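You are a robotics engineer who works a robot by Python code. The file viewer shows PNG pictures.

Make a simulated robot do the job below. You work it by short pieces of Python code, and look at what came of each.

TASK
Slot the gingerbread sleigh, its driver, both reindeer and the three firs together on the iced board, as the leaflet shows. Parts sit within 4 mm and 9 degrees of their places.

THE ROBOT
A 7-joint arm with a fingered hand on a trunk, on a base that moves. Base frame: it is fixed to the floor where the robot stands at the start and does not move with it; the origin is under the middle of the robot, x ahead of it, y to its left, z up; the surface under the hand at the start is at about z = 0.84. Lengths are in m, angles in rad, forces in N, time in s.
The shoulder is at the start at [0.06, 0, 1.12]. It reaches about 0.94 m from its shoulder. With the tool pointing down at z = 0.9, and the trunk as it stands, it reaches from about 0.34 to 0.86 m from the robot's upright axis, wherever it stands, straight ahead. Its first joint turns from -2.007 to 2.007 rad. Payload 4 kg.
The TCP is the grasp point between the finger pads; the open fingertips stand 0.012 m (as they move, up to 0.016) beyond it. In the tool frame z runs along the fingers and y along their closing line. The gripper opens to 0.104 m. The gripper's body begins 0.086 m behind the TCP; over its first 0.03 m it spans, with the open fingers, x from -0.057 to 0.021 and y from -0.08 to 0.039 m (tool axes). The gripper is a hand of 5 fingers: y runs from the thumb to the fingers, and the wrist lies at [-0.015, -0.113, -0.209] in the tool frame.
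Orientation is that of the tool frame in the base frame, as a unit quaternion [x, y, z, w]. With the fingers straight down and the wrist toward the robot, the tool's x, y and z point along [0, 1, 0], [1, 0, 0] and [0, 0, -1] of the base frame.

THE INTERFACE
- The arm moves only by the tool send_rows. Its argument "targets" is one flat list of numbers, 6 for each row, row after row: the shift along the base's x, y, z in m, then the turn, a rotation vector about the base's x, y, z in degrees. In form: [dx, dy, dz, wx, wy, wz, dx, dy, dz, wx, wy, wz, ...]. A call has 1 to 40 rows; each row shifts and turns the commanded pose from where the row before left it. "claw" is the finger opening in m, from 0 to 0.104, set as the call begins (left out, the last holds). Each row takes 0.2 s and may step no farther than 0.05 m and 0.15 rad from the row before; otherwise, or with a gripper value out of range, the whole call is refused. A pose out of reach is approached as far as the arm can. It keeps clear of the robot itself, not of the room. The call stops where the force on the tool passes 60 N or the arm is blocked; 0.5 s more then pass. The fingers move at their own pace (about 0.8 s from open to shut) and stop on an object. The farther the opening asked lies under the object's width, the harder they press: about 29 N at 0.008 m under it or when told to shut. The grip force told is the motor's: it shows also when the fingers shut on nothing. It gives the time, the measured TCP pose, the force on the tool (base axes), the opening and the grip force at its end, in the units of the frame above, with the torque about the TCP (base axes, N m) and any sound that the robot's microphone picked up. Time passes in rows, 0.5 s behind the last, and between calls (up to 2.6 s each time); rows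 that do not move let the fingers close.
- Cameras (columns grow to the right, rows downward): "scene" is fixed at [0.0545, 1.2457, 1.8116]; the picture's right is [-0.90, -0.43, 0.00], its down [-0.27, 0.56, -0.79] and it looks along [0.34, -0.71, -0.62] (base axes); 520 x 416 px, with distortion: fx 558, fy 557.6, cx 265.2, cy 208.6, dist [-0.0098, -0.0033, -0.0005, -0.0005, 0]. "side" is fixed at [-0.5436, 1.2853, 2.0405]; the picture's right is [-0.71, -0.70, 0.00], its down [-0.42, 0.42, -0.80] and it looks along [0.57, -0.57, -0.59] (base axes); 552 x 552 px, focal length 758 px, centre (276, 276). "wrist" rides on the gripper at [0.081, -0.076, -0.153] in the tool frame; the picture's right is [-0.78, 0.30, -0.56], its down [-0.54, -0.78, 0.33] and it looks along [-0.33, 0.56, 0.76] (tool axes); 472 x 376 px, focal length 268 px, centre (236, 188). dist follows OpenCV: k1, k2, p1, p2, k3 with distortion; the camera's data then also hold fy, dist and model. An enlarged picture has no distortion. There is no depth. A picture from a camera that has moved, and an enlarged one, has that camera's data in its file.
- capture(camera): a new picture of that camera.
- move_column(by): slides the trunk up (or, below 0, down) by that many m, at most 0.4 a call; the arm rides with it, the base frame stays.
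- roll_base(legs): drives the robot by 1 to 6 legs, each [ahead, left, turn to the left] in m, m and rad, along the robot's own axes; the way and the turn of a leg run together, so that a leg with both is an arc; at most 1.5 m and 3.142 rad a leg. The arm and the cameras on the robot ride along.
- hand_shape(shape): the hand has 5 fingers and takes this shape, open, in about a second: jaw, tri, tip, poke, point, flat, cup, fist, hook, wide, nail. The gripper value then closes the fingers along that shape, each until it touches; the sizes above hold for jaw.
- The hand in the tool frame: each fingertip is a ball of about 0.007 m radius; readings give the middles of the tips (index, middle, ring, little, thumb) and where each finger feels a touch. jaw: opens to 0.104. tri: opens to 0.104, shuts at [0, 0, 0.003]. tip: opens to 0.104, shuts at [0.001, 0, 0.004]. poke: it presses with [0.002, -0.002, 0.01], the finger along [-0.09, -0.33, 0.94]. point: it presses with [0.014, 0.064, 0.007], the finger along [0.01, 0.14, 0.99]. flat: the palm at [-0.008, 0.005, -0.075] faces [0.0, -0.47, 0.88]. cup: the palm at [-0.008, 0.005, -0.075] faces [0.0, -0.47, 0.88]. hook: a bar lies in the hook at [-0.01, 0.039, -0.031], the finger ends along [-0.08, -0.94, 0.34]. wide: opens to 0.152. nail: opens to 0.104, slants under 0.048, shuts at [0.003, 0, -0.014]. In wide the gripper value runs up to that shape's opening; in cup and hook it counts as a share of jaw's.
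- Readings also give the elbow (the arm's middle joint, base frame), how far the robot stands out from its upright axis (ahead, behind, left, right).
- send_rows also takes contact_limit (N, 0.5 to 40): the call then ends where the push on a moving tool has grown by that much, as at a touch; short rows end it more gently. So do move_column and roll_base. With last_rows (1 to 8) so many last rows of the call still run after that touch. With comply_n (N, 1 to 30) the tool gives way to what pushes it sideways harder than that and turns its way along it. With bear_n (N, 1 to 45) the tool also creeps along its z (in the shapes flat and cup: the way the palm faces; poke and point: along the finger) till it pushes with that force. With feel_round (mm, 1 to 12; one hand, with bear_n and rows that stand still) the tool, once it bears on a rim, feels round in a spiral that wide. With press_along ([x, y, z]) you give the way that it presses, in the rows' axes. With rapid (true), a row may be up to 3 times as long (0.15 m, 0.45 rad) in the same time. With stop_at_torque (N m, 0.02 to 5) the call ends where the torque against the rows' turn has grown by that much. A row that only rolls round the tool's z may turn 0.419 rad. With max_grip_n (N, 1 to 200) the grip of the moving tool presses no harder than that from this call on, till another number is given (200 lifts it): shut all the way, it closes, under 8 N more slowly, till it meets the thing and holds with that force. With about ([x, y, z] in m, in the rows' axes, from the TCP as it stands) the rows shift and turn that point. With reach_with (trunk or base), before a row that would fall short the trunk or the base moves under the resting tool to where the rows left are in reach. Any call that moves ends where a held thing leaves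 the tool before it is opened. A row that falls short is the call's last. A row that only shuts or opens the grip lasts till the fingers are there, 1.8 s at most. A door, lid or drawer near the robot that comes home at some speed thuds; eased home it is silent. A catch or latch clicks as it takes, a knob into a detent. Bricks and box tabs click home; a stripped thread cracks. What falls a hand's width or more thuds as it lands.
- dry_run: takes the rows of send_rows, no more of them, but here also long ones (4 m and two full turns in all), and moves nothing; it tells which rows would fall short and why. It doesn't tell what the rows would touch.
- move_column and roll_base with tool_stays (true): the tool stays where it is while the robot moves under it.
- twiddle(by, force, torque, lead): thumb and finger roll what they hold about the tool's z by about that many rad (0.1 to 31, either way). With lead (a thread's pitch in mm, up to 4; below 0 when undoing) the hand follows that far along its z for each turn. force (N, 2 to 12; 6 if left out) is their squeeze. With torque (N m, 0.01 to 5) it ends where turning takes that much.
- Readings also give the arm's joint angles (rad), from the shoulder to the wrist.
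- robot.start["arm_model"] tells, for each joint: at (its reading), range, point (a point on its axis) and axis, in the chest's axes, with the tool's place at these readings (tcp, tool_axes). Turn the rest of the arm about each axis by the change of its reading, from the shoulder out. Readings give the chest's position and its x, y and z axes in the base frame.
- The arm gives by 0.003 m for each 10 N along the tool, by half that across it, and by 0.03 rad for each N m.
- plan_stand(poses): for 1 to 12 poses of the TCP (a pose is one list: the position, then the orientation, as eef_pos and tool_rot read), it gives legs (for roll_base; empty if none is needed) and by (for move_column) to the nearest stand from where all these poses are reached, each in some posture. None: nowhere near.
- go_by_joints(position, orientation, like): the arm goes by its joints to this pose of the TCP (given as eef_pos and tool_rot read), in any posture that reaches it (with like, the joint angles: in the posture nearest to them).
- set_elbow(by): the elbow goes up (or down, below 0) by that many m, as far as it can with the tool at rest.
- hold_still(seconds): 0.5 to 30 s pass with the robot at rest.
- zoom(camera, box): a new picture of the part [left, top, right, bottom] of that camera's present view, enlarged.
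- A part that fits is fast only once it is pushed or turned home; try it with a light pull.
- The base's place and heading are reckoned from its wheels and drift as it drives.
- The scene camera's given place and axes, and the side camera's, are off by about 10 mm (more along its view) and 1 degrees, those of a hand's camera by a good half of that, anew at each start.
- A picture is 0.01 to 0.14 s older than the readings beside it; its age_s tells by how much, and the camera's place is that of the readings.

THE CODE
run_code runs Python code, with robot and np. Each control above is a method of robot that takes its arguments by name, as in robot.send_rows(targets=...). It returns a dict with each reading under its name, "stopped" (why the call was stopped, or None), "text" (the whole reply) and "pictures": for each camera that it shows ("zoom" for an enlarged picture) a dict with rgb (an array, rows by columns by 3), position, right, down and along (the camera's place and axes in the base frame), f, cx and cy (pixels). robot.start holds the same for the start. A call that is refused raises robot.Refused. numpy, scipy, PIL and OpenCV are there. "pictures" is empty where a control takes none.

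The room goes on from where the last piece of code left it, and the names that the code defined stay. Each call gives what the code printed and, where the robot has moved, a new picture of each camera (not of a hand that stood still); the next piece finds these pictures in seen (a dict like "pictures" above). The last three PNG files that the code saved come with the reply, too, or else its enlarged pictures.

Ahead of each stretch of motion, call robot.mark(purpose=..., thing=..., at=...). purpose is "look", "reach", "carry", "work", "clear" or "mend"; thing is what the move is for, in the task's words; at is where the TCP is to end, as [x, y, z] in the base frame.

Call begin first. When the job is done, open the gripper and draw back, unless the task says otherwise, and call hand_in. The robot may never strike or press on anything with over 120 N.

Request:
begin()

```text
The code runs in /workdir/runs/start0.
clock: 0.0
eef_pos: [0.4458, -0.2124, 1.096]
tool_rot: [0.707, 0.708, 0.0, 0.0]
ft_force: [0.5, -0.1, -0.8]
ft_torque: [0.0, 0.01, -0.01]
finger_gap: 0.104
grip_force: 0.1
shape: jaw
fingertips: [[0.0065, 0.0582, 0.003], [-0.011, 0.0594, 0.0038], [-0.0278, 0.0592, 0.0001], [-0.0429, 0.0568, -0.0191], [0.0004, -0.0587, 0.0031]]
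joint angles: [0.431, 0.129, -0.288, 1.929, 0.719, 0.7, -1.178]
elbow: [0.1014, -0.0208, 1.4686]
trunk travel left (down, up): [-0.7, 0.29]
robot x, y, heading: [-0.0045, -0.0012, -0.006]
stands out: [0.521, 0.276, 0.276, 0.284]
chest position: [0.0011, -0.0007, 1.1196]
chest axes: [[1.0, 0.0, -0.0008], [0.0, 1.0, -0.0001], [0.0008, 0.0001, 1.0]]
at 0 s; pictures: scene, wrist, side
```

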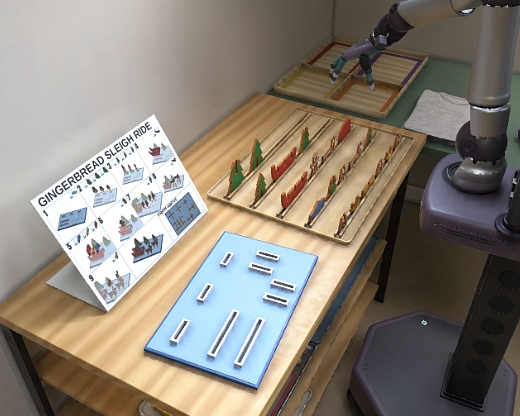

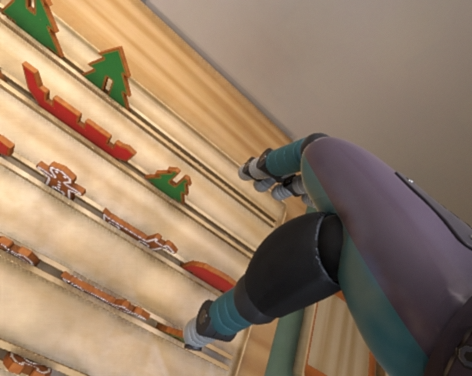

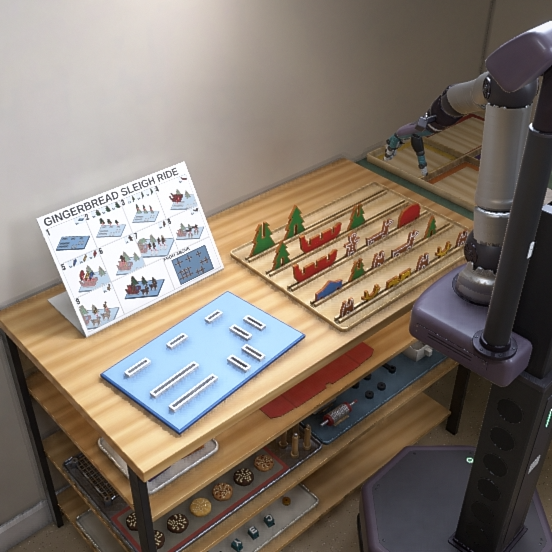

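```python
from PIL import Image
import os, json
print(os.getcwd())
print({k:(v if k!='pictures' else None) for k,v in robot.start.items()})
r=robot.zoom(camera='side',box=[30,150,230,350])
p=r['pictures']['zoom']; print(p['rgb'].shape, {k:v for k,v in p.items() if k!='rgb'})
Image.fromarray(p['rgb']).save('a.png')
r=robot.zoom(camera='scene',box=[25,110,215,315])
p=r['pictures']['zoom']; print(p['rgb'].shape, {k:v for k,v in p.items() if k!='rgb'})
Image.fromarray(p['rgb']).save('b.png')
```

```text
/workdir/runs/start0
{'stopped': None, 'text': 'clock: 0.0\neef_pos: [0.4458, -0.2124, 1.096]\ntool_rot: [0.707, 0.708, 0.0, 0.0]\nft_force: [0.5, -0.1, -0.8]\nft_torque: [0.0, 0.01, -0.01]\nfinger_gap: 0.104\ngrip_force: 0.1\nshape: jaw\nfingertips: [[0.0065, 0.0582, 0.003], [-0.011, 0.0594, 0.0038], [-0.0278, 0.0592, 0.0001], [-0.0429, 0.0568, -0.0191], [0.0004, -0.0587, 0.0031]]\njoint angles: [0.431, 0.129, -0.288, 1.929, 0.719, 0.7, -1.178]\nelbow: [0.1014, -0.0208, 1.4686]\ntrunk travel left (down, up): [-0.7, 0.29]\nrobot x, y, heading: [-0.0045, -0.0012, -0.006]\nstands out: [0.521, 0.276, 0.276, 0.284]\nchest position: [0.0011, -0.0007, 1.1196]\nchest axes: [[1.0, 0.0, -0.0008], [0.0, 1.0, -0.0001], [0.0008, 0.0001, 1.0]]', 'clock': 0.0, 'eef_pos': [0.4458, -0.2124, 1.096], 'tool_rot': [0.707, 0.708, 0.0, 0.0], 'ft_force': [0.5, -0.1, -0.8], 'ft_torque': [0.0, 0.01, -0.01], 'finger_gap': 0.104, 'grip_force': 0.1, 'shape': 'jaw', 'fingertips': [[0.0065, 0.0582, 0.003], [-0.011, 0.0594, 0.0038], [-0.0278, 0.0592, 0.0001], [-0.0429, 0.0568, -0.0191], [0.0004, -0.0587, 0.0031]], 'joint angles': [0.431, 0.129, -0.288, 1.929, 0.719, 0.7, -1.178], 'elbow': [0.1014, -0.0208, 1.4686], 'trunk travel left (down, up)': [-0.7, 0.29], 'robot x, y, heading': [-0.0045, -0.0012, -0.006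], 'stands out': [0.521, 0.276, 0.276, 0.284], 'chest position': [0.0011, -0.0007, 1.1196], 'chest axes': [[1.0, 0.0, -0.0008], [0.0, 1.0, -0.0001], [0.0008, 0.0001, 1.0]], 'pictures': None, 'arm_model': {'at': [0.43075, 0.12915, -0.2885, 1.92789, 0.71908, 0.70023, -1.17827], 'range': [[-1.95477, 1.95477], [-0.31416, 2.70526], [-2.56563, 2.56563], [0.03491, 2.6529], [-2.86234, 2.86234], [-2.00713, 2.00713], [-3.00197, 3.00197]], 'point': [[0.0592, -0.0001, -0.0998], [0.0591, -0.0001, 0.0002], [0.0713, -0.0058, 0.1043], [0.0998, -0.0189, 0.3473], [0.1734, -0.0856, 0.2955], [0.3299, -0.2273, 0.1856], [0.3721, -0.2273, 0.1298]], 'axis': [[0.0008, 0.0001, -1.0], [0.4175, 0.9087, 0.0004], [0.1162, -0.0538, 0.9918], [0.6567, 0.7533, -0.0361], [0.6575, -0.5953, -0.4618], [0.7374, 0.3827, 0.5566], [0.6024, 0.0001, -0.7982]], 'slides': [False, False, False, False, False, False, False], 'tcp': [0.4436, -0.2123, -0.0235], 'tool_axes': [[-0.0002, 1.0, 0.0], [1.0, 0.0002, 0.0008], [0.0008, 0.0, -1.0]]}}
(552, 552, 3) {'position': array([-0.5436,  1.2853,  2.0405]), 'right': array([-0.71  , -0.7043,  0.    ]), 'down': array([-0.4188,  0.4222, -0.804 ]), 'along': array([ 0.5662, -0.5708, -0.5947]), 'f': 2092.9, 'cx': 679.0, 'cy': 347.8, 'age_s': 0.049}
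(417, 520, 3) {'position': array([0.0545, 1.2457, 1.8116]), 'right': array([-0.9022, -0.4314,  0.    ]), 'down': array([-0.2662,  0.5568, -0.7868]), 'along': array([ 0.3394, -0.7099, -0.6172]), 'f': 1133.0, 'cx': 544.6, 'cy': 200.4, 'age_s': 0.041}
at 0 s; pictures: a.png, b.png
```

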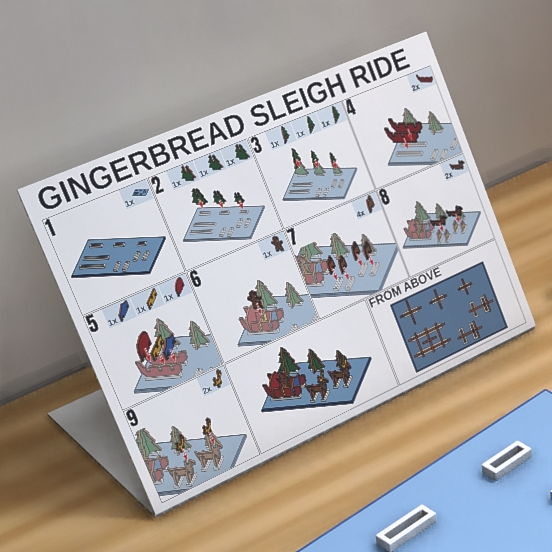

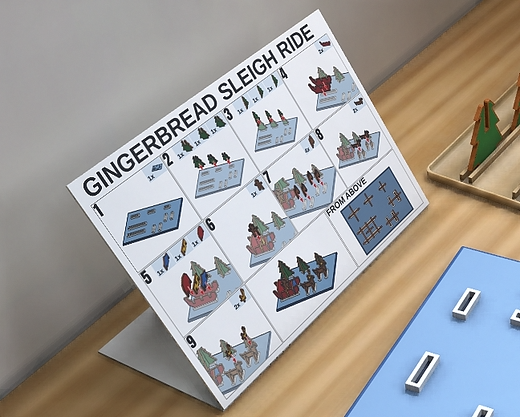

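```python
import cv2
def Z(cam,box):
    return robot.zoom(camera=cam,box=[float(b) for b in box])['pictures']['zoom']
def camof(p):
    return dict(C=np.array(p['position'],float),R=np.array([p['right'],p['down'],p['along']],float),f=p['f'],cx=p['cx'],cy=p['cy'])
def mosaic(cam,box,S=6):
    W,H=(552,552) if cam=='side' else ((520,416) if cam=='scene' else (472,376))
    w,h=W/S,H/S
    base=robot.start['pictures'][cam]
    f0=base['f'];cx0=base['cx'];cy0=base['cy']
    out=np.zeros((int((box[3]-box[1])*S),int((box[2]-box[0])*S),3),np.uint8)
    y=box[1]
    while y<box[3]:
        x=box[0]
        while x<box[2]:
            xx=min(x,W-w);yy=min(y,H-h)
            p=Z(cam,[xx,yy,xx+w,yy+h])
            s=f0*S/p['f']
            # out px = f0*S*xn + (cx0-box0)*S
            M=np.array([[s,0,(cx0-box[0])*S-s*p['cx']],[0,s,(cy0-box[1])*S-s*p['cy']]])
            im=cv2.warpAffine(p['rgb'],M,out.shape[1::-1],flags=cv2.INTER_CUBIC)
            m=np.zeros(p['rgb'].shape[:2],np.uint8);m[3:-3,3:-3]=255
            m=cv2.warpAffine(m,M,out.shape[1::-1])>250
            out[m]=im[m]
            x+=w-4
        y+=h-4
    c=camof(p);c['f']=f0*S;c['cx']=(cx0-box[0])*S;c['cy']=(cy0-box[1])*S;c['img']=out
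    return c
print({k:{a:b for a,b in v.items() if a!='rgb'} for k,v in robot.start['pictures'].items()})
Ls=mosaic('side',[30,155,230,345])
Image.fromarray(Ls['img']).save('a.png')
```

```text
{'scene': {'position': array([0.0545, 1.2457, 1.8116]), 'right': array([-0.9022, -0.4314,  0.    ]), 'down': array([-0.2662,  0.5568, -0.7868]), 'along': array([ 0.3394, -0.7099, -0.6172]), 'f': 558.0, 'cx': 265.2, 'cy': 208.6, 'fy': 557.6, 'dist': array([-0.0098, -0.0033, -0.0005, -0.0005,  0.    ]), 'model': 'radial', 'age_s': 0.041}, 'wrist': {'position': array([ 0.3674, -0.1306,  1.2489]), 'right': array([ 0.2962, -0.7764,  0.5564]), 'down': array([-0.7772, -0.5345, -0.332 ]), 'along': array([ 0.5551, -0.3341, -0.7617]), 'f': 268.5, 'cx': 236.0, 'cy': 188.0, 'age_s': 0.026}, 'side': {'position': array([-0.5436,  1.2853,  2.0405]), 'right': array([-0.71  , -0.7043,  0.    ]), 'down': array([-0.4188,  0.4222, -0.804 ]), 'along': array([ 0.5662, -0.5708, -0.5947]), 'f': 758.3, 'cx': 276.0, 'cy': 276.0, 'age_s': 0.049}}
at 0 s; pictures: a.png
```

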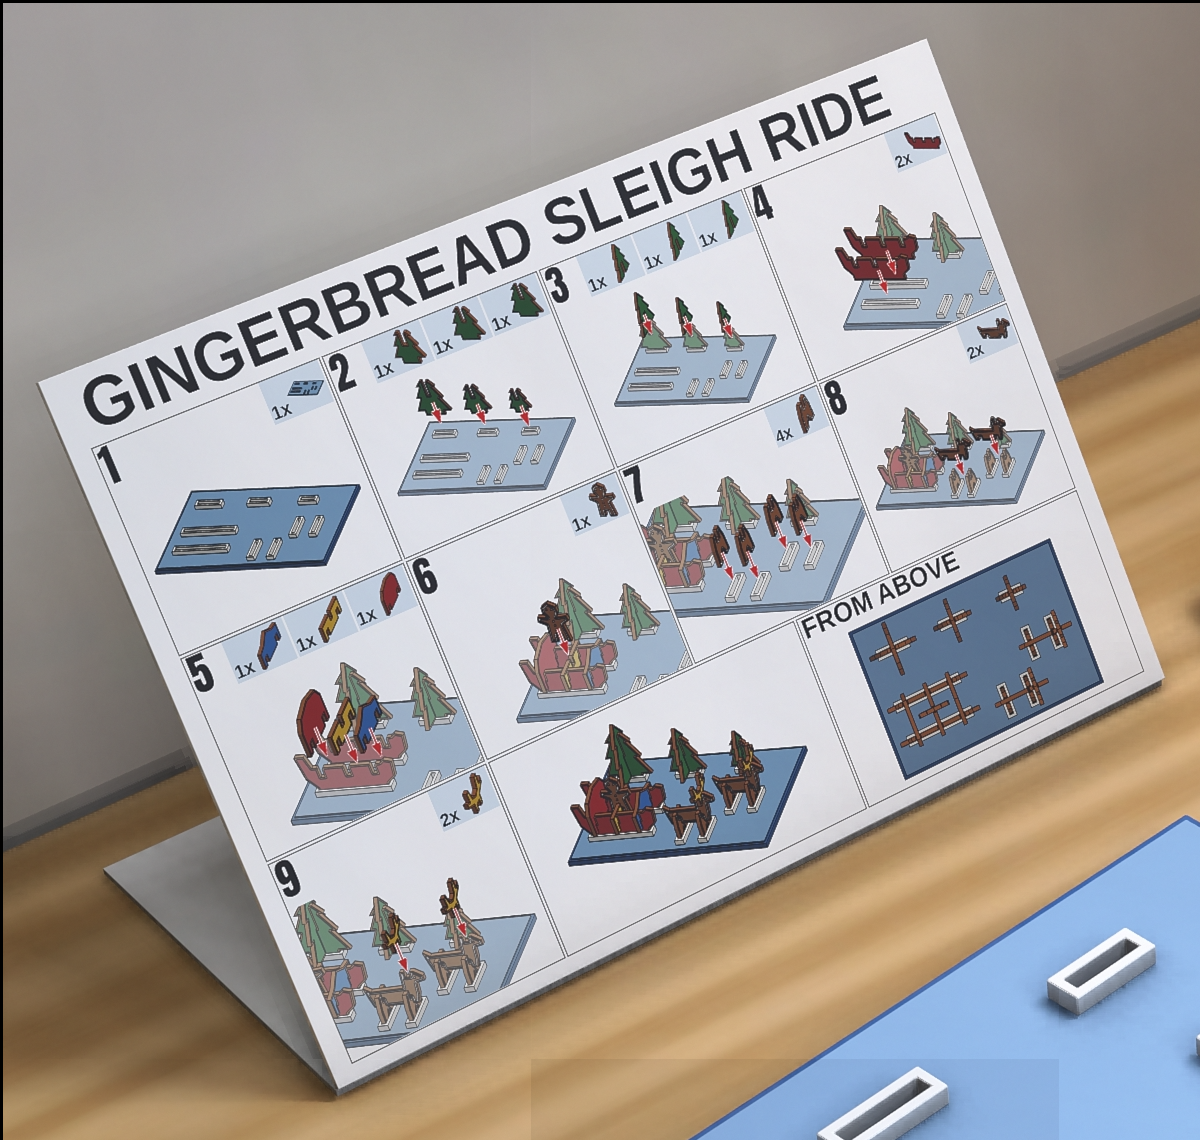

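```python
src=np.float32([[38,382],[927,39],[1164,679],[338,1089]])
dst=np.float32([[0,0],[2400,0],[2400,1700],[0,1700]])
H=cv2.getPerspectiveTransform(src,dst)
LF=cv2.warpPerspective(Ls['img'],H,(2400,1700),flags=cv2.INTER_CUBIC)
Image.fromarray(LF[150:1200,0:1300]).save('a.png')
Image.fromarray(LF[150:1200,1150:2400]).save('b.png')
Image.fromarray(LF[1100:1700,0:2400]).resize((1800,450)).save('c.png')
```

```text
at 0 s; pictures: a.png, b.png, c.png
```

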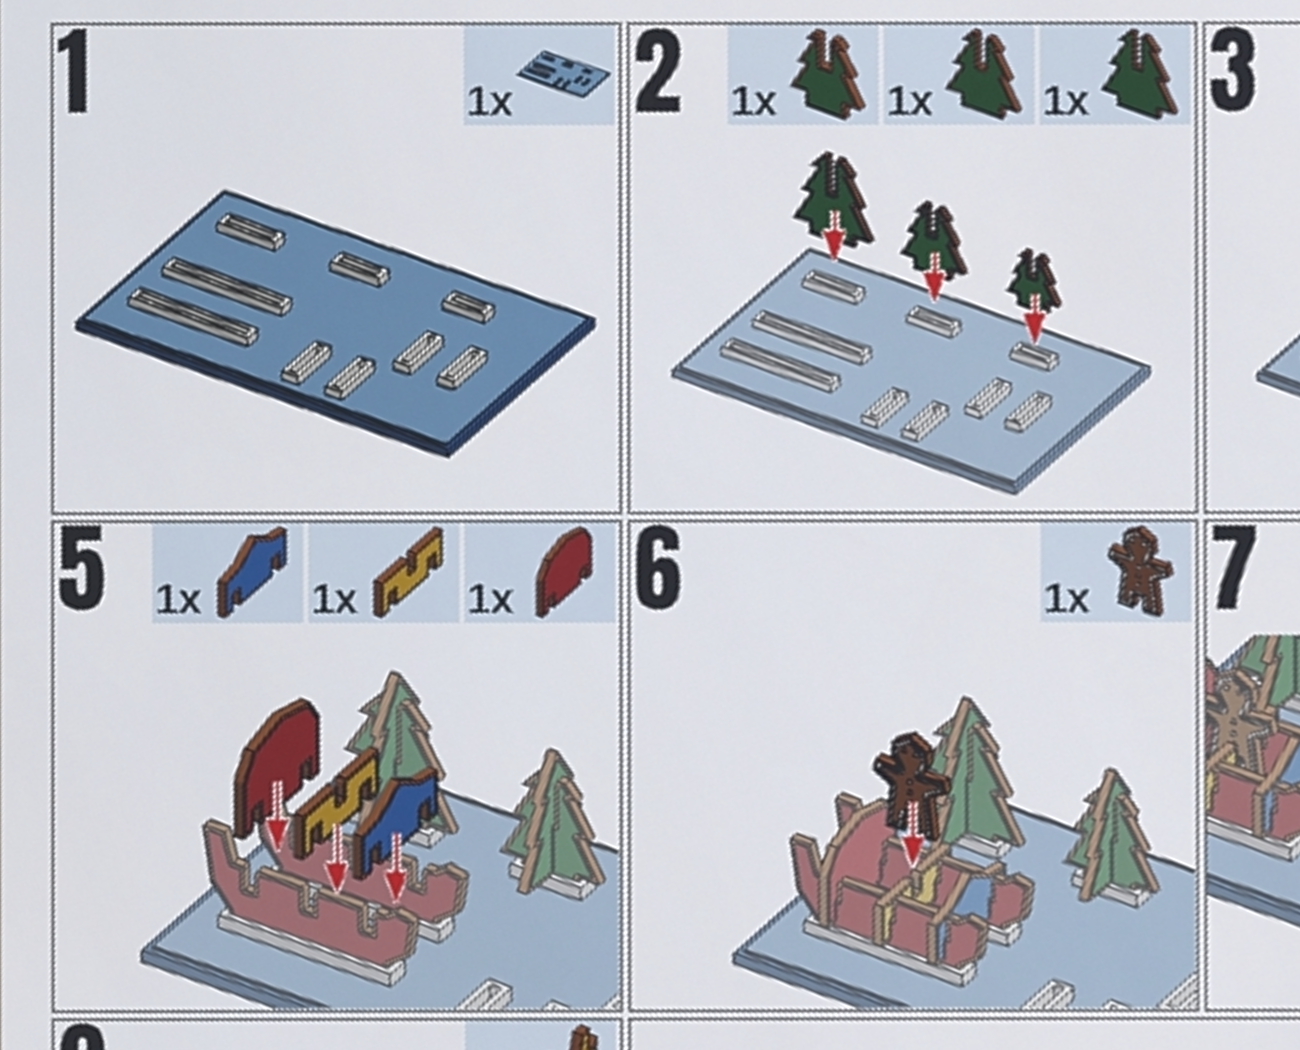

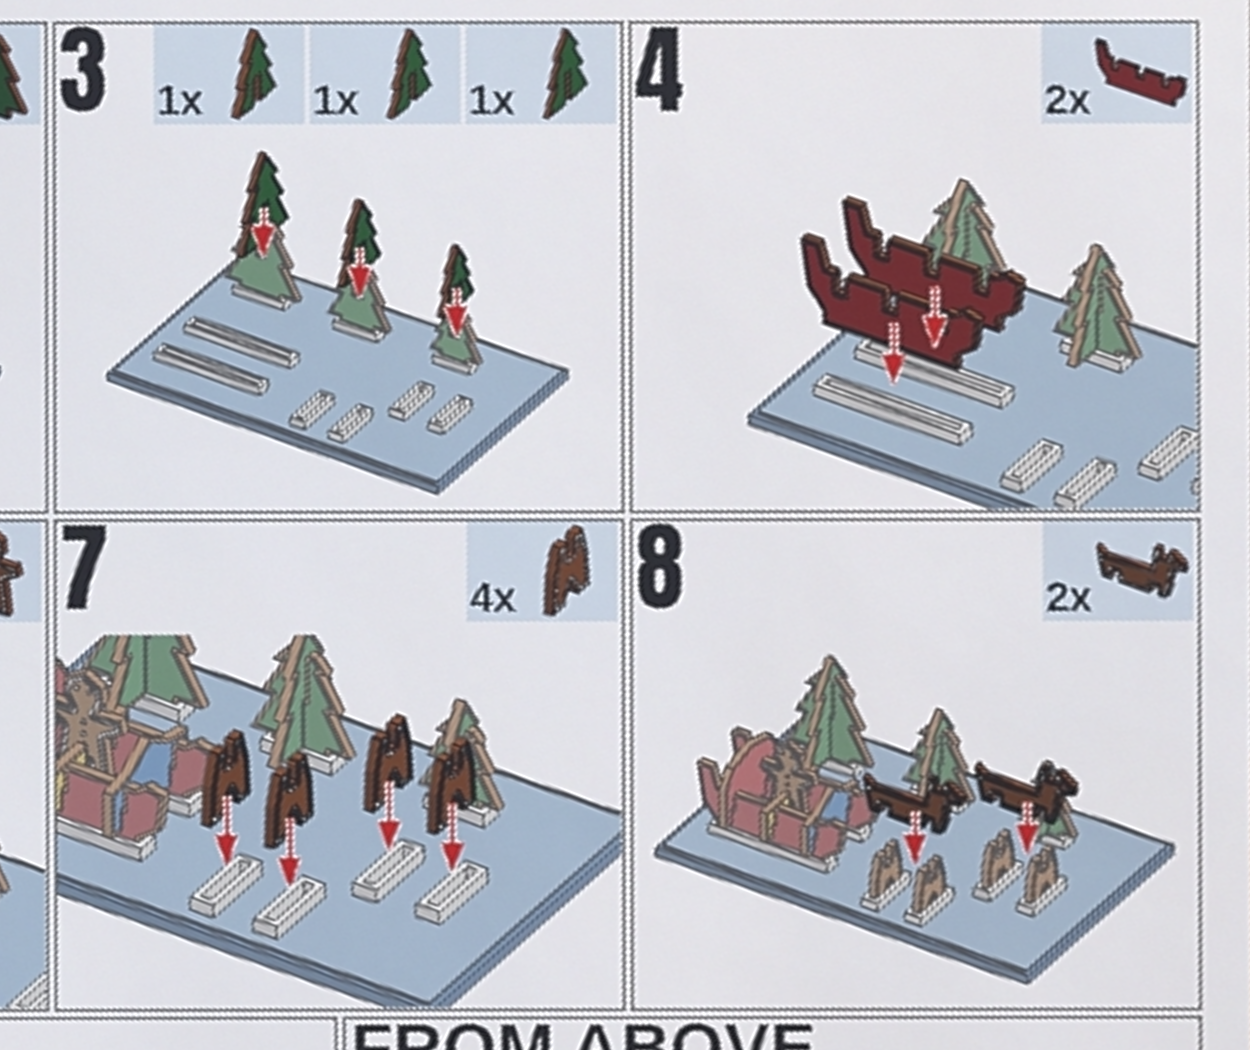

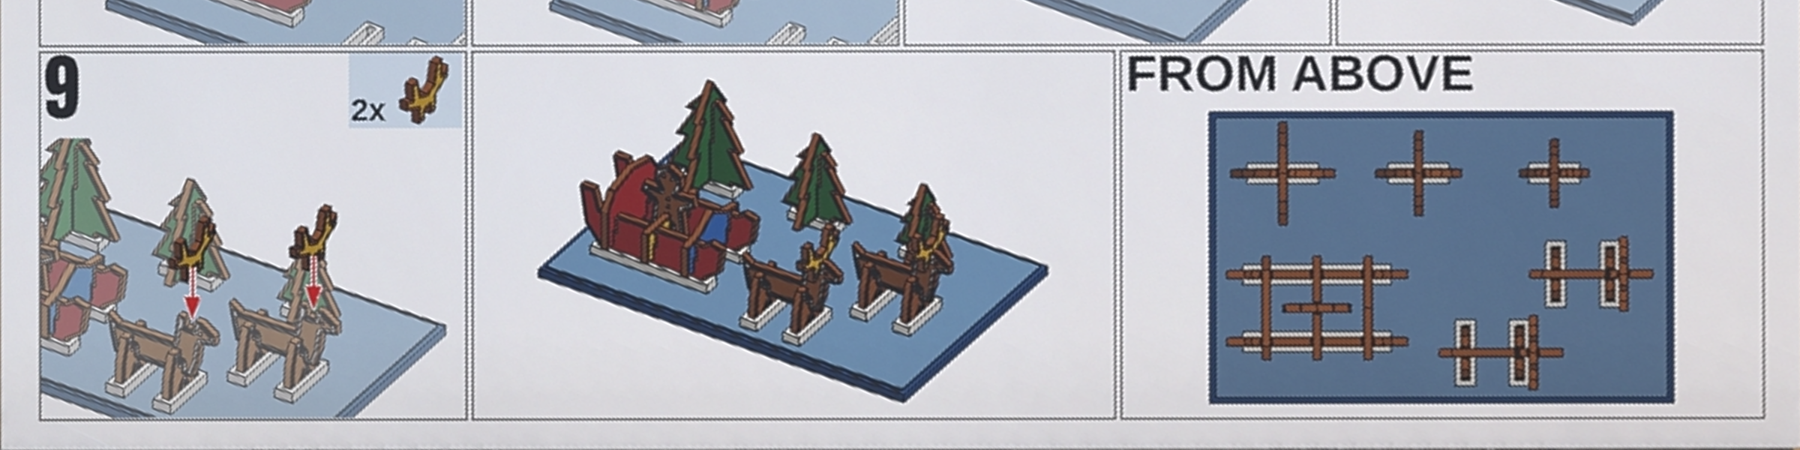

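```python
Rs=mosaic('side',[225,175,485,340])
Rc=mosaic('scene',[200,100,425,250])
Image.fromarray(Rs['img']).save('a.png')
Image.fromarray(Rc['img']).save('b.png')
```

```text
at 0 s; pictures: a.png, b.png
```

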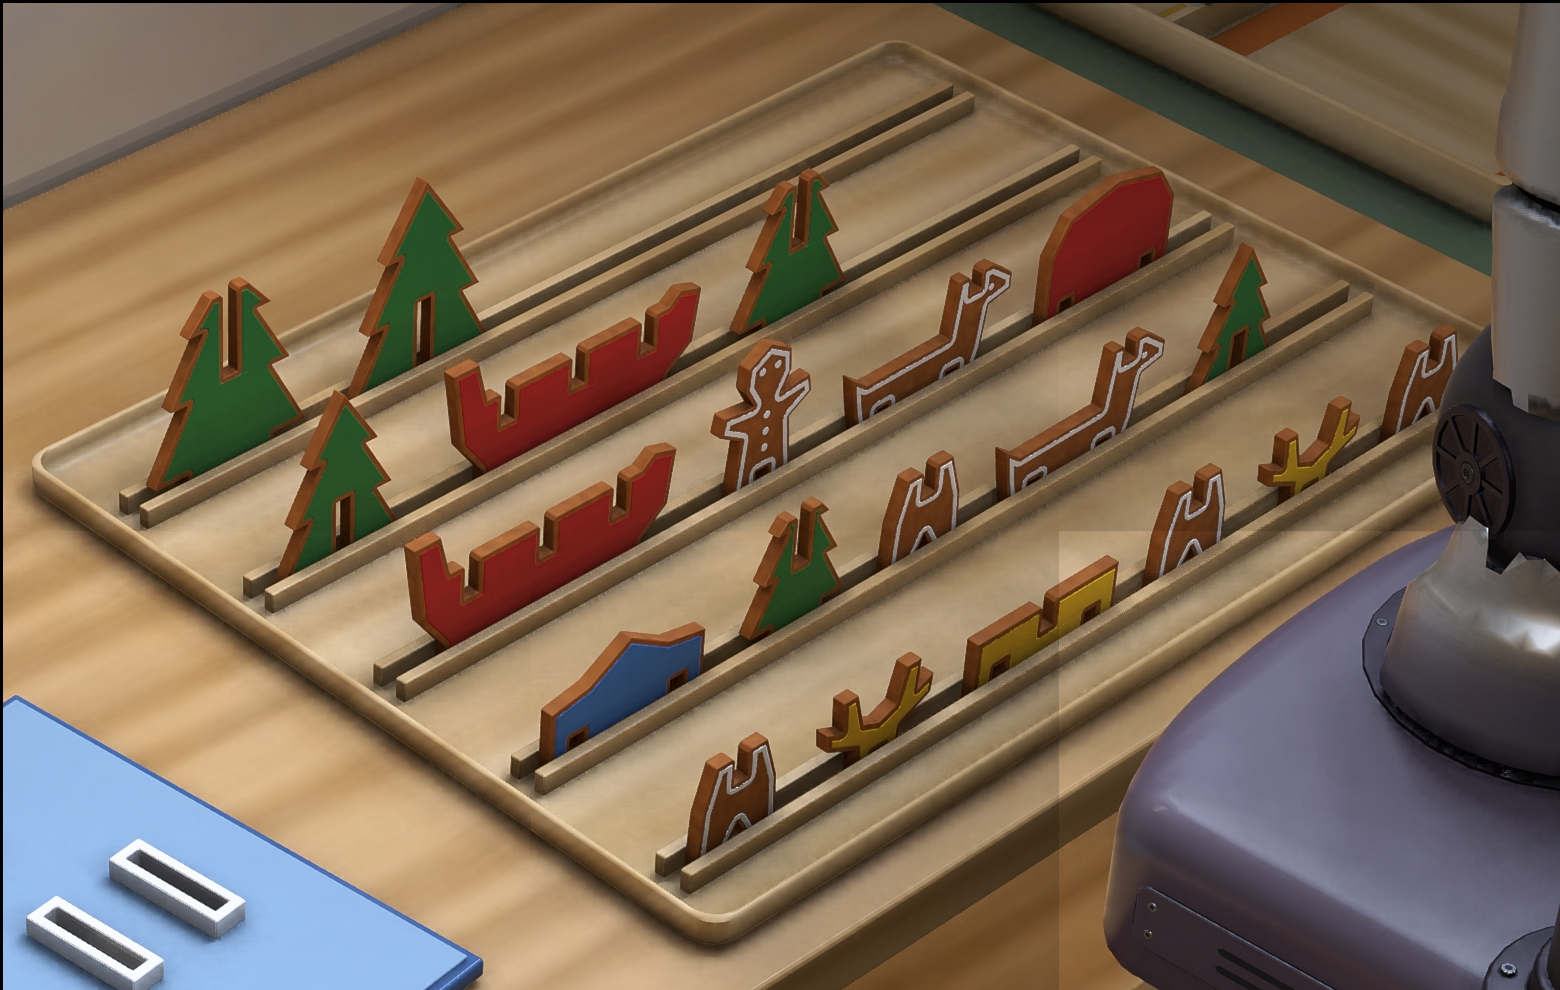

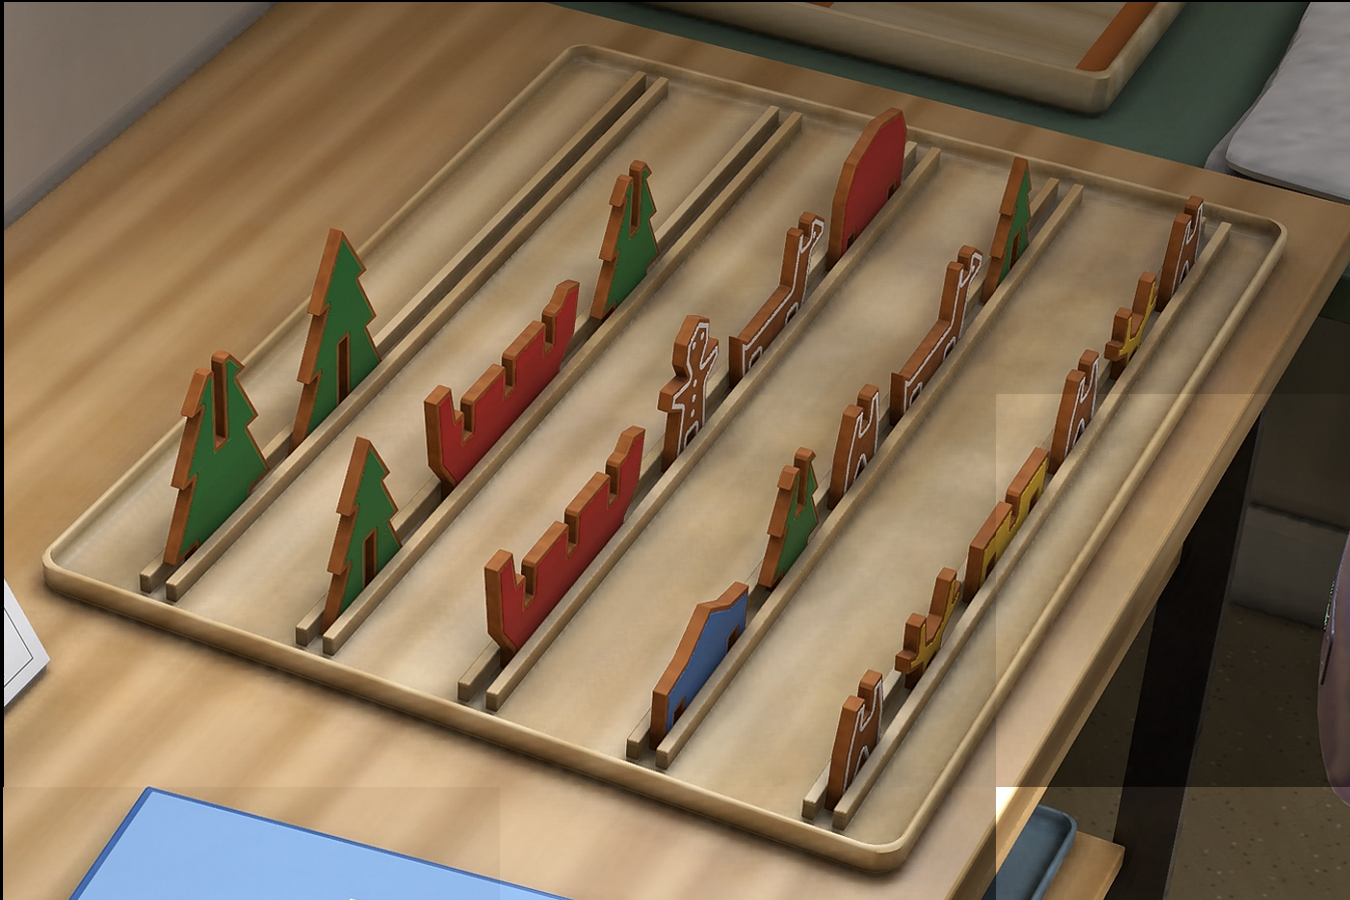

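```python
Bs=mosaic('side',[90,280,315,440])
Bc=mosaic('scene',[135,222,330,398])
Image.fromarray(Bs['img']).save('a.png')
Image.fromarray(Bc['img']).save('b.png')
W0=mosaic('wrist',[0,0,472,376],S=3)
Image.fromarray(W0['img']).save('c.png')
```

```text
at 0 s; pictures: a.png, b.png, c.png
```

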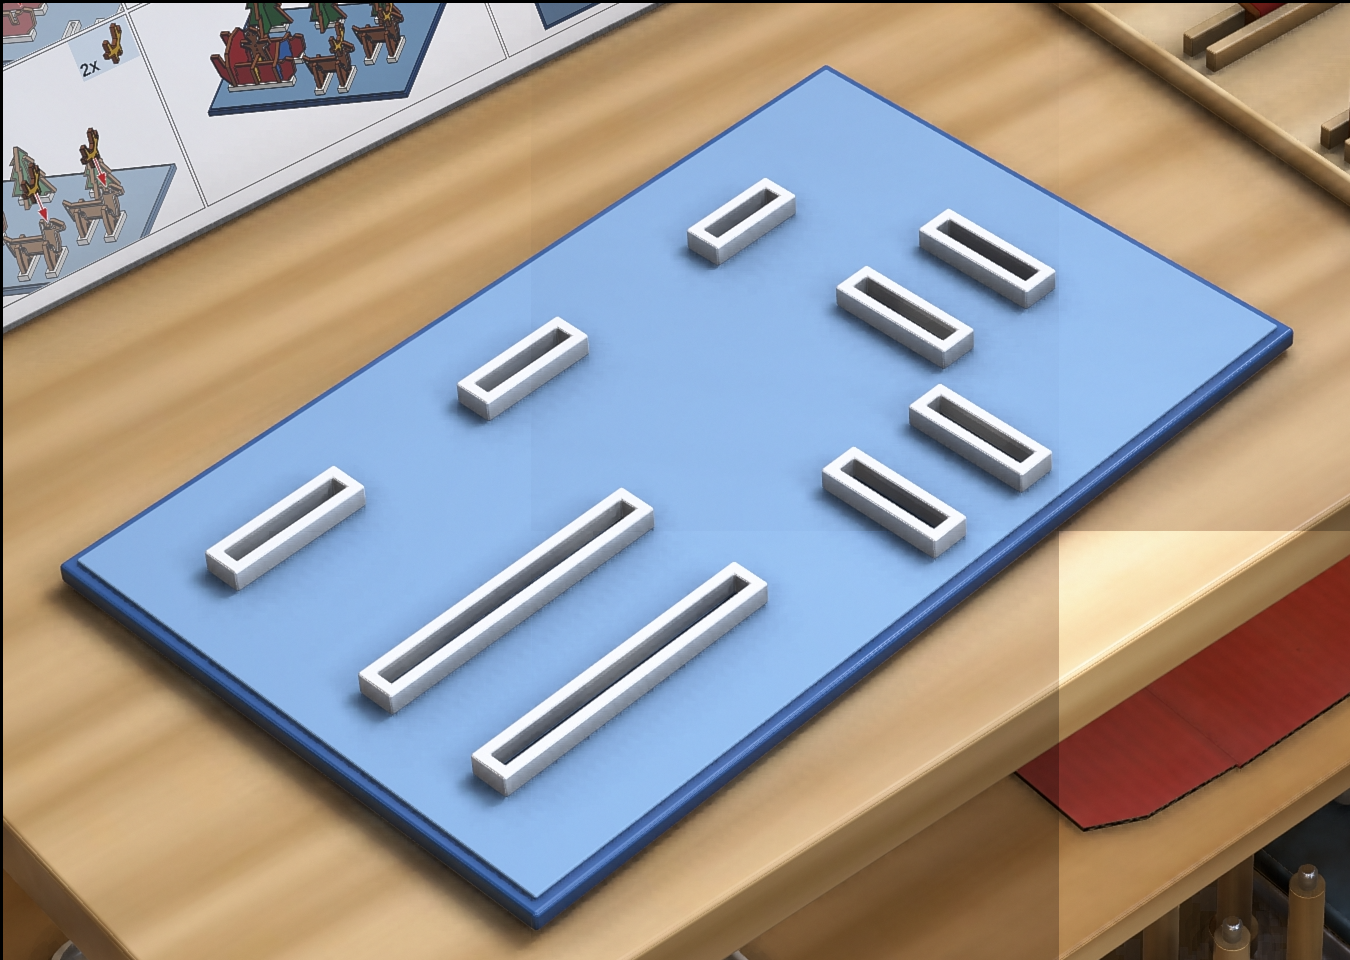

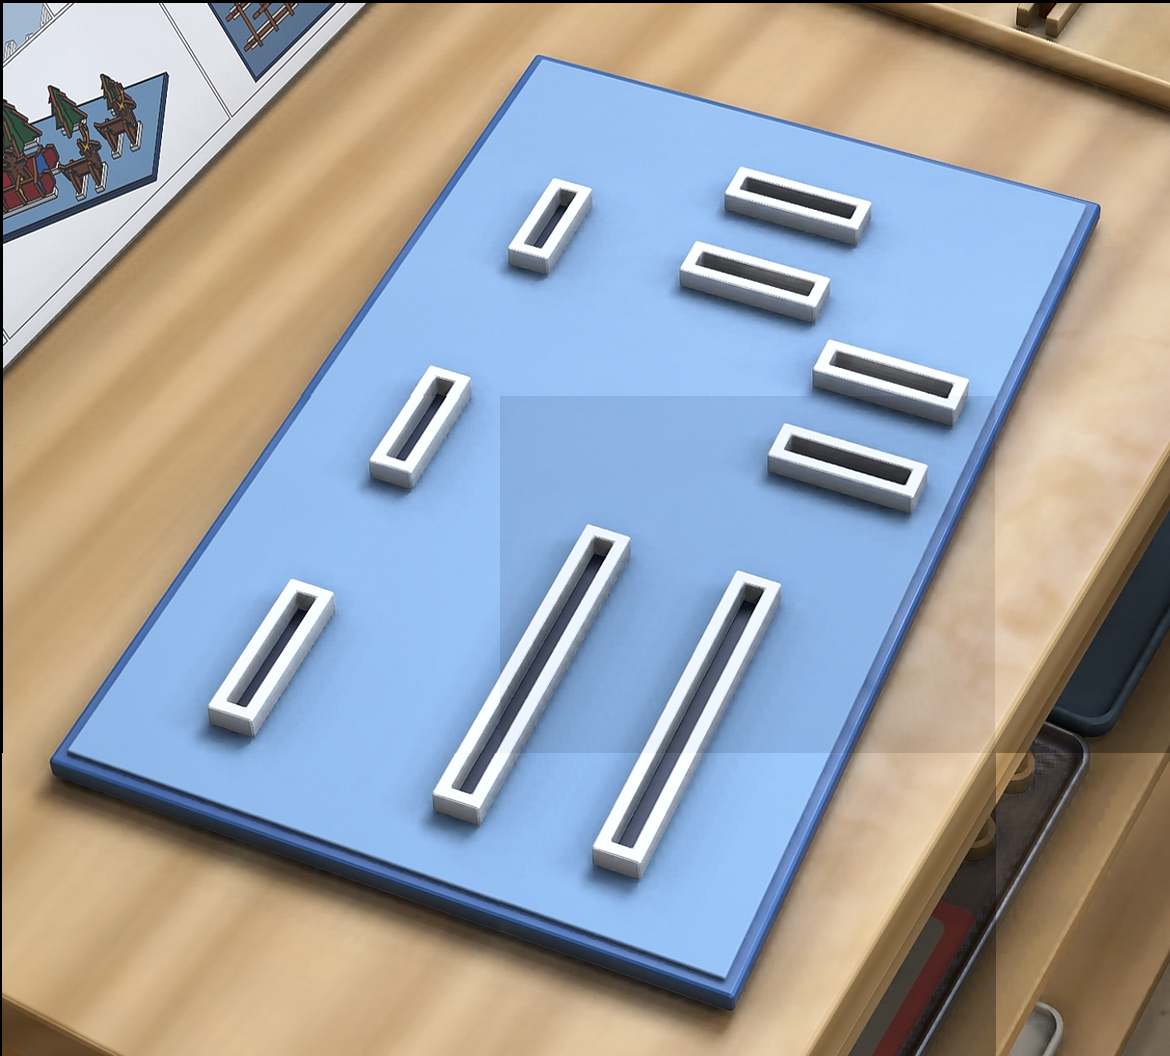

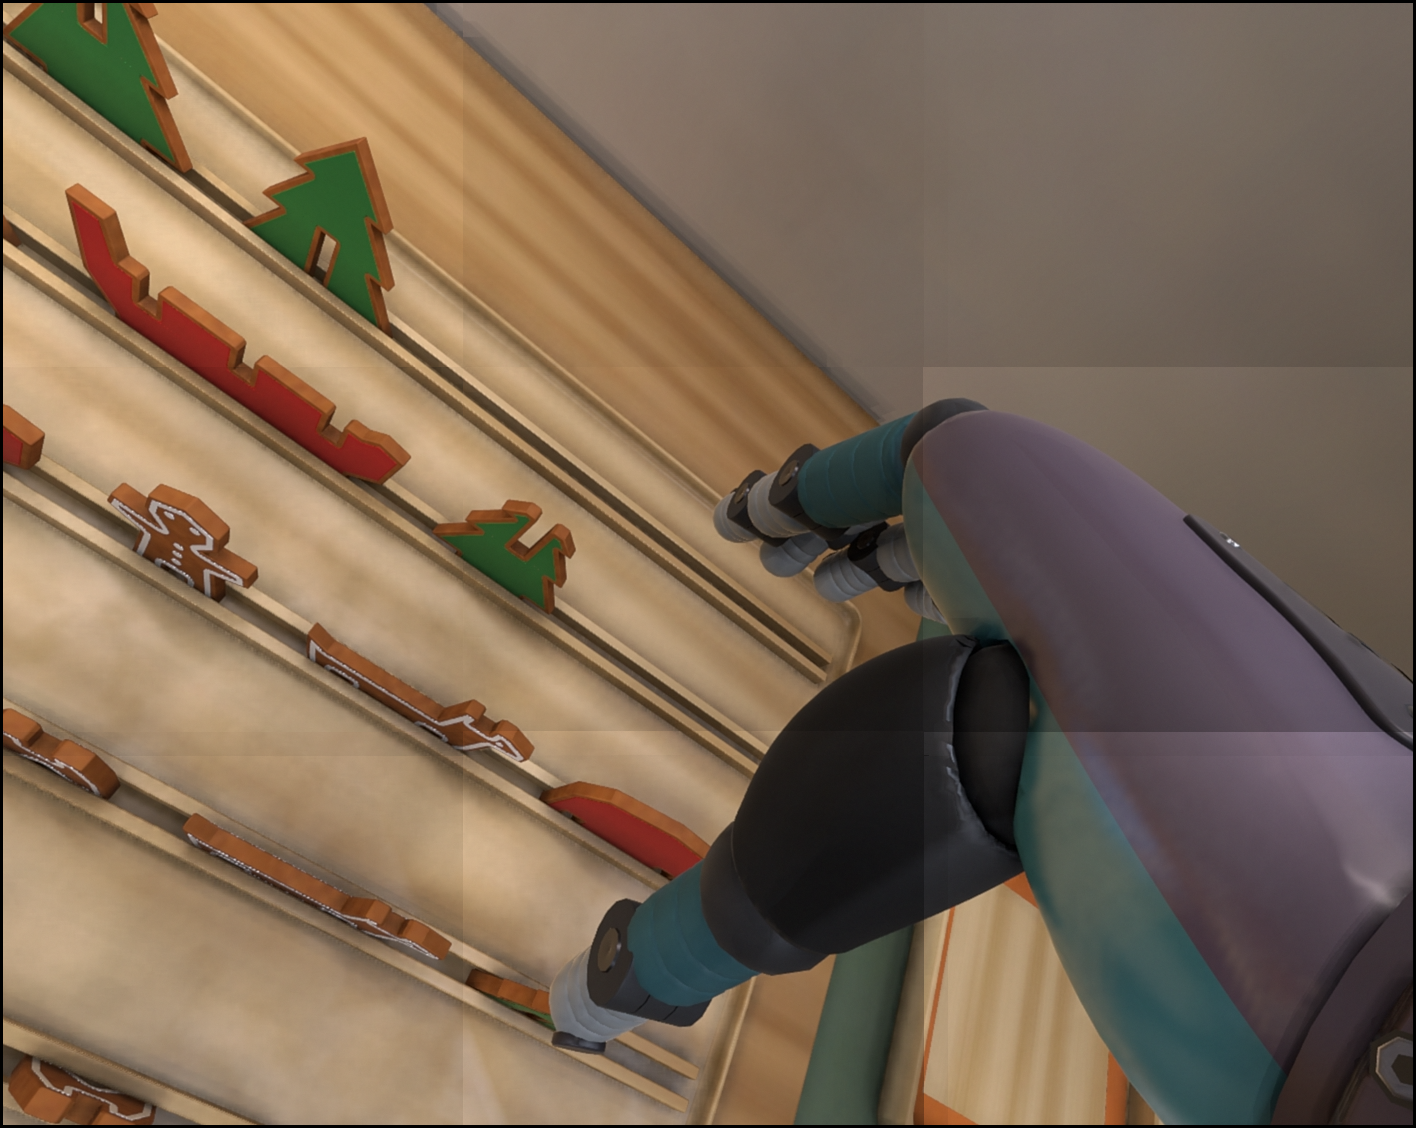

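```python
from scipy.spatial.transform import Rotation as Rot
from scipy.optimize import least_squares
np.set_printoptions(precision=4,suppress=True,linewidth=160)
def orth(R):
    u,s,vt=np.linalg.svd(R);return u@vt
for c in (Ls,Rs,Rc,Bs,Bc,W0): c['R']=orth(c['R'])
def proj(c,P):
    q=(np.atleast_2d(P)-c['C'])@c['R'].T
    return np.c_[c['f']*q[:,0]/q[:,2]+c['cx']-0.5,c['f']*q[:,1]/q[:,2]+c['cy']-0.5]
def ray(c,uv):
    d=np.array([(uv[0]+0.5-c['cx'])/c['f'],(uv[1]+0.5-c['cy'])/c['f'],1.0])@c['R'];return d/np.linalg.norm(d)
def tri(obs):
    A=np.zeros((3,3));b=np.zeros(3)
    for c,uv in obs:
        d=ray(c,uv);M=np.eye(3)-np.outer(d,d);A+=M;b+=M@c['C']
    return np.linalg.solve(A,b)
def onz(c,uv,z):
    d=ray(c,uv);return c['C']+d*(z-c['C'][2])/d[2]
SK={'F1':([(207,550),(333,466),(364,486),(237,571)],[(209,708),(291,579),(334,591),(251,721)]),
'F2':([(457,384),(559,317),(588,337),(487,404)],[(370,460),(430,365),(471,375),(411,473)]),
'F3':([(688,231),(766,178),(795,196),(717,249)],[(509,250),(553,179),(592,188),(546,260)]),
'S1':([(359,676),(622,488),(654,508),(391,698)],[(433,796),(588,524),(630,536),(478,810)]),
'S2':([(472,757),(735,562),(767,583),(505,780)],[(593,849),(737,571),(781,583),(640,864)]),
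'L1':([(822,468),(853,447),(966,519),(936,541)],[(768,449),(785,424),(928,466),(912,493)]),
'L2':([(909,404),(940,384),(1052,453),(1022,475)],[(813,365),(829,340),(969,380),(954,405)]),
'L3':([(836,286),(866,266),(974,332),(944,352)],[(680,265),(696,241),(830,278),(815,302)]),
'L4':([(919,228),(948,209),(1055,273),(1026,293)],[(725,190),(741,167),(871,202),(857,226)])}
for k,(a,b) in SK.items():
    P=np.array([tri([(Bs,u),(Bc,v)]) for u,v in zip(a,b)])
    Pa=np.array([onz(Bs,u,0.862) for u in a]);Pb=np.array([onz(Bc,u,0.862) for u in b])
    print(k,P.mean(0),Pa.mean(0),Pb.mean(0),np.linalg.norm(Pa[1]-Pa[0]).round(4),np.linalg.norm(Pa[2]-Pa[1]).round(4),np.degrees(np.arctan2(*(Pa[0]-Pa[1]+Pa[3]-Pa[2])[[1,0]])).round(1))
for u,v,w in [((425,180),(342,232),(357,144)),((700,288),(579,285),(402,462)),((454,377),(433,404),(67,194)),((1011,268),(824,219),(528,757))]:
    print(tri([(Rs,u),(Rc,v)]),tri([(Rs,u),(W0,w)]),tri([(Rc,v),(W0,w)]))
```

```text
F1 [0.5581 0.6163 0.8625] [0.5585 0.6162 0.862 ] [0.5584 0.6159 0.862 ] 0.0612 0.0173 93.2
F2 [0.5689 0.4932 0.8585] [0.5648 0.4967 0.862 ] [0.5675 0.4949 0.862 ] 0.0534 0.0174 92.8
F3 [0.5792 0.3703 0.8552] [0.5718 0.3767 0.862 ] [0.5761 0.3752 0.862 ] 0.045 0.0172 93.7
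S1 [0.4705 0.5799 0.8606] [0.4688 0.5816 0.862 ] [0.4702 0.58   0.862 ] 0.1312 0.017 93.7
S2 [0.4099 0.5764 0.8611] [0.4085 0.5782 0.862 ] [0.41  0.576 0.862] 0.1311 0.0168 93.6
L1 [0.4106 0.4419 0.8584] [0.4064 0.4465 0.862 ] [0.4101 0.4428 0.862 ] 0.0163 0.0595 91.7
L2 [0.4145 0.3927 0.8573] [0.4093 0.3984 0.862 ] [0.4136 0.3945 0.862 ] 0.0164 0.0591 91.0
L3 [0.4878 0.3641 0.8565] [0.4814 0.3707 0.862 ] [0.4864 0.3667 0.862 ] 0.0168 0.0599 91.5
L4 [0.4914 0.3153 0.8558] [0.4842 0.3229 0.862 ] [0.4897 0.3187 0.862 ] 0.0166 0.0597 91.7
[ 0.6992 -0.0468  0.9423] [ 0.6757 -0.0273  0.9511] [ 0.6824 -0.0275  0.9494]
[ 0.6092 -0.1429  0.8807] [ 0.5811 -0.1179  0.8957] [ 0.5891 -0.1197  0.893 ]
[0.6188 0.0176 0.901 ] [0.5907 0.0406 0.9154] [0.5976 0.0409 0.9141]
[ 0.517  -0.2631  0.8793] [ 0.4838 -0.2303  0.9028] [ 0.4936 -0.2352  0.8972]
at 0 s; pictures: none, as the robot has not moved
```

```python
Hs=mosaic('side',[370,60,520,200])
Hc=mosaic('scene',[310,0,440,110])
for c in (Hs,Hc): c['R']=orth(c['R'])
st=robot.start
def toolT(r): return np.array(r['eef_pos'],float),Rot.from_quat(r['tool_rot']).as_matrix()
p0,R0=toolT(st)
tips=p0+np.array(st['fingertips'])@R0.T
def draw_pts(c,P,img=None,col=(255,0,0),rad=None):
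    im=(c['img'] if img is None else img).copy()
    for q,X in zip(proj(c,P),np.atleast_2d(P)):
        rr=3 if rad is None else c['f']*rad/((X-c['C'])@c['R'][2])
        cv2.circle(im,(int(round(q[0]*16)),int(round(q[1]*16))),int(rr*16),col,1,cv2.LINE_AA,4)
    return im
Image.fromarray(draw_pts(Hs,tips,rad=0.007)).save('a.png')
Image.fromarray(draw_pts(Hc,tips,rad=0.007)).save('b.png')
Image.fromarray(draw_pts(W0,tips,rad=0.007)[350:1128,450:1100]).save('c.png')
print(proj(Hs,tips),proj(Hc,tips),proj(W0,tips))
import time
```

```text
[[129.7907 600.9083]
 [151.7663 588.3912]
 [176.0387 568.4936]
 [205.2901 520.1633]
 [356.5491 687.0794]] [[184.8108 504.9686]
 [194.2743 491.7608]
 [206.6143 471.3695]
 [224.7749 423.9478]
 [422.4116 546.7804]] [[751.9112 511.4379]
 [798.4599 543.8488]
 [850.2017 571.7604]
 [937.2736 585.2389]
 [616.6725 974.1531]]
at 0 s; pictures: a.png, b.png, c.png
```

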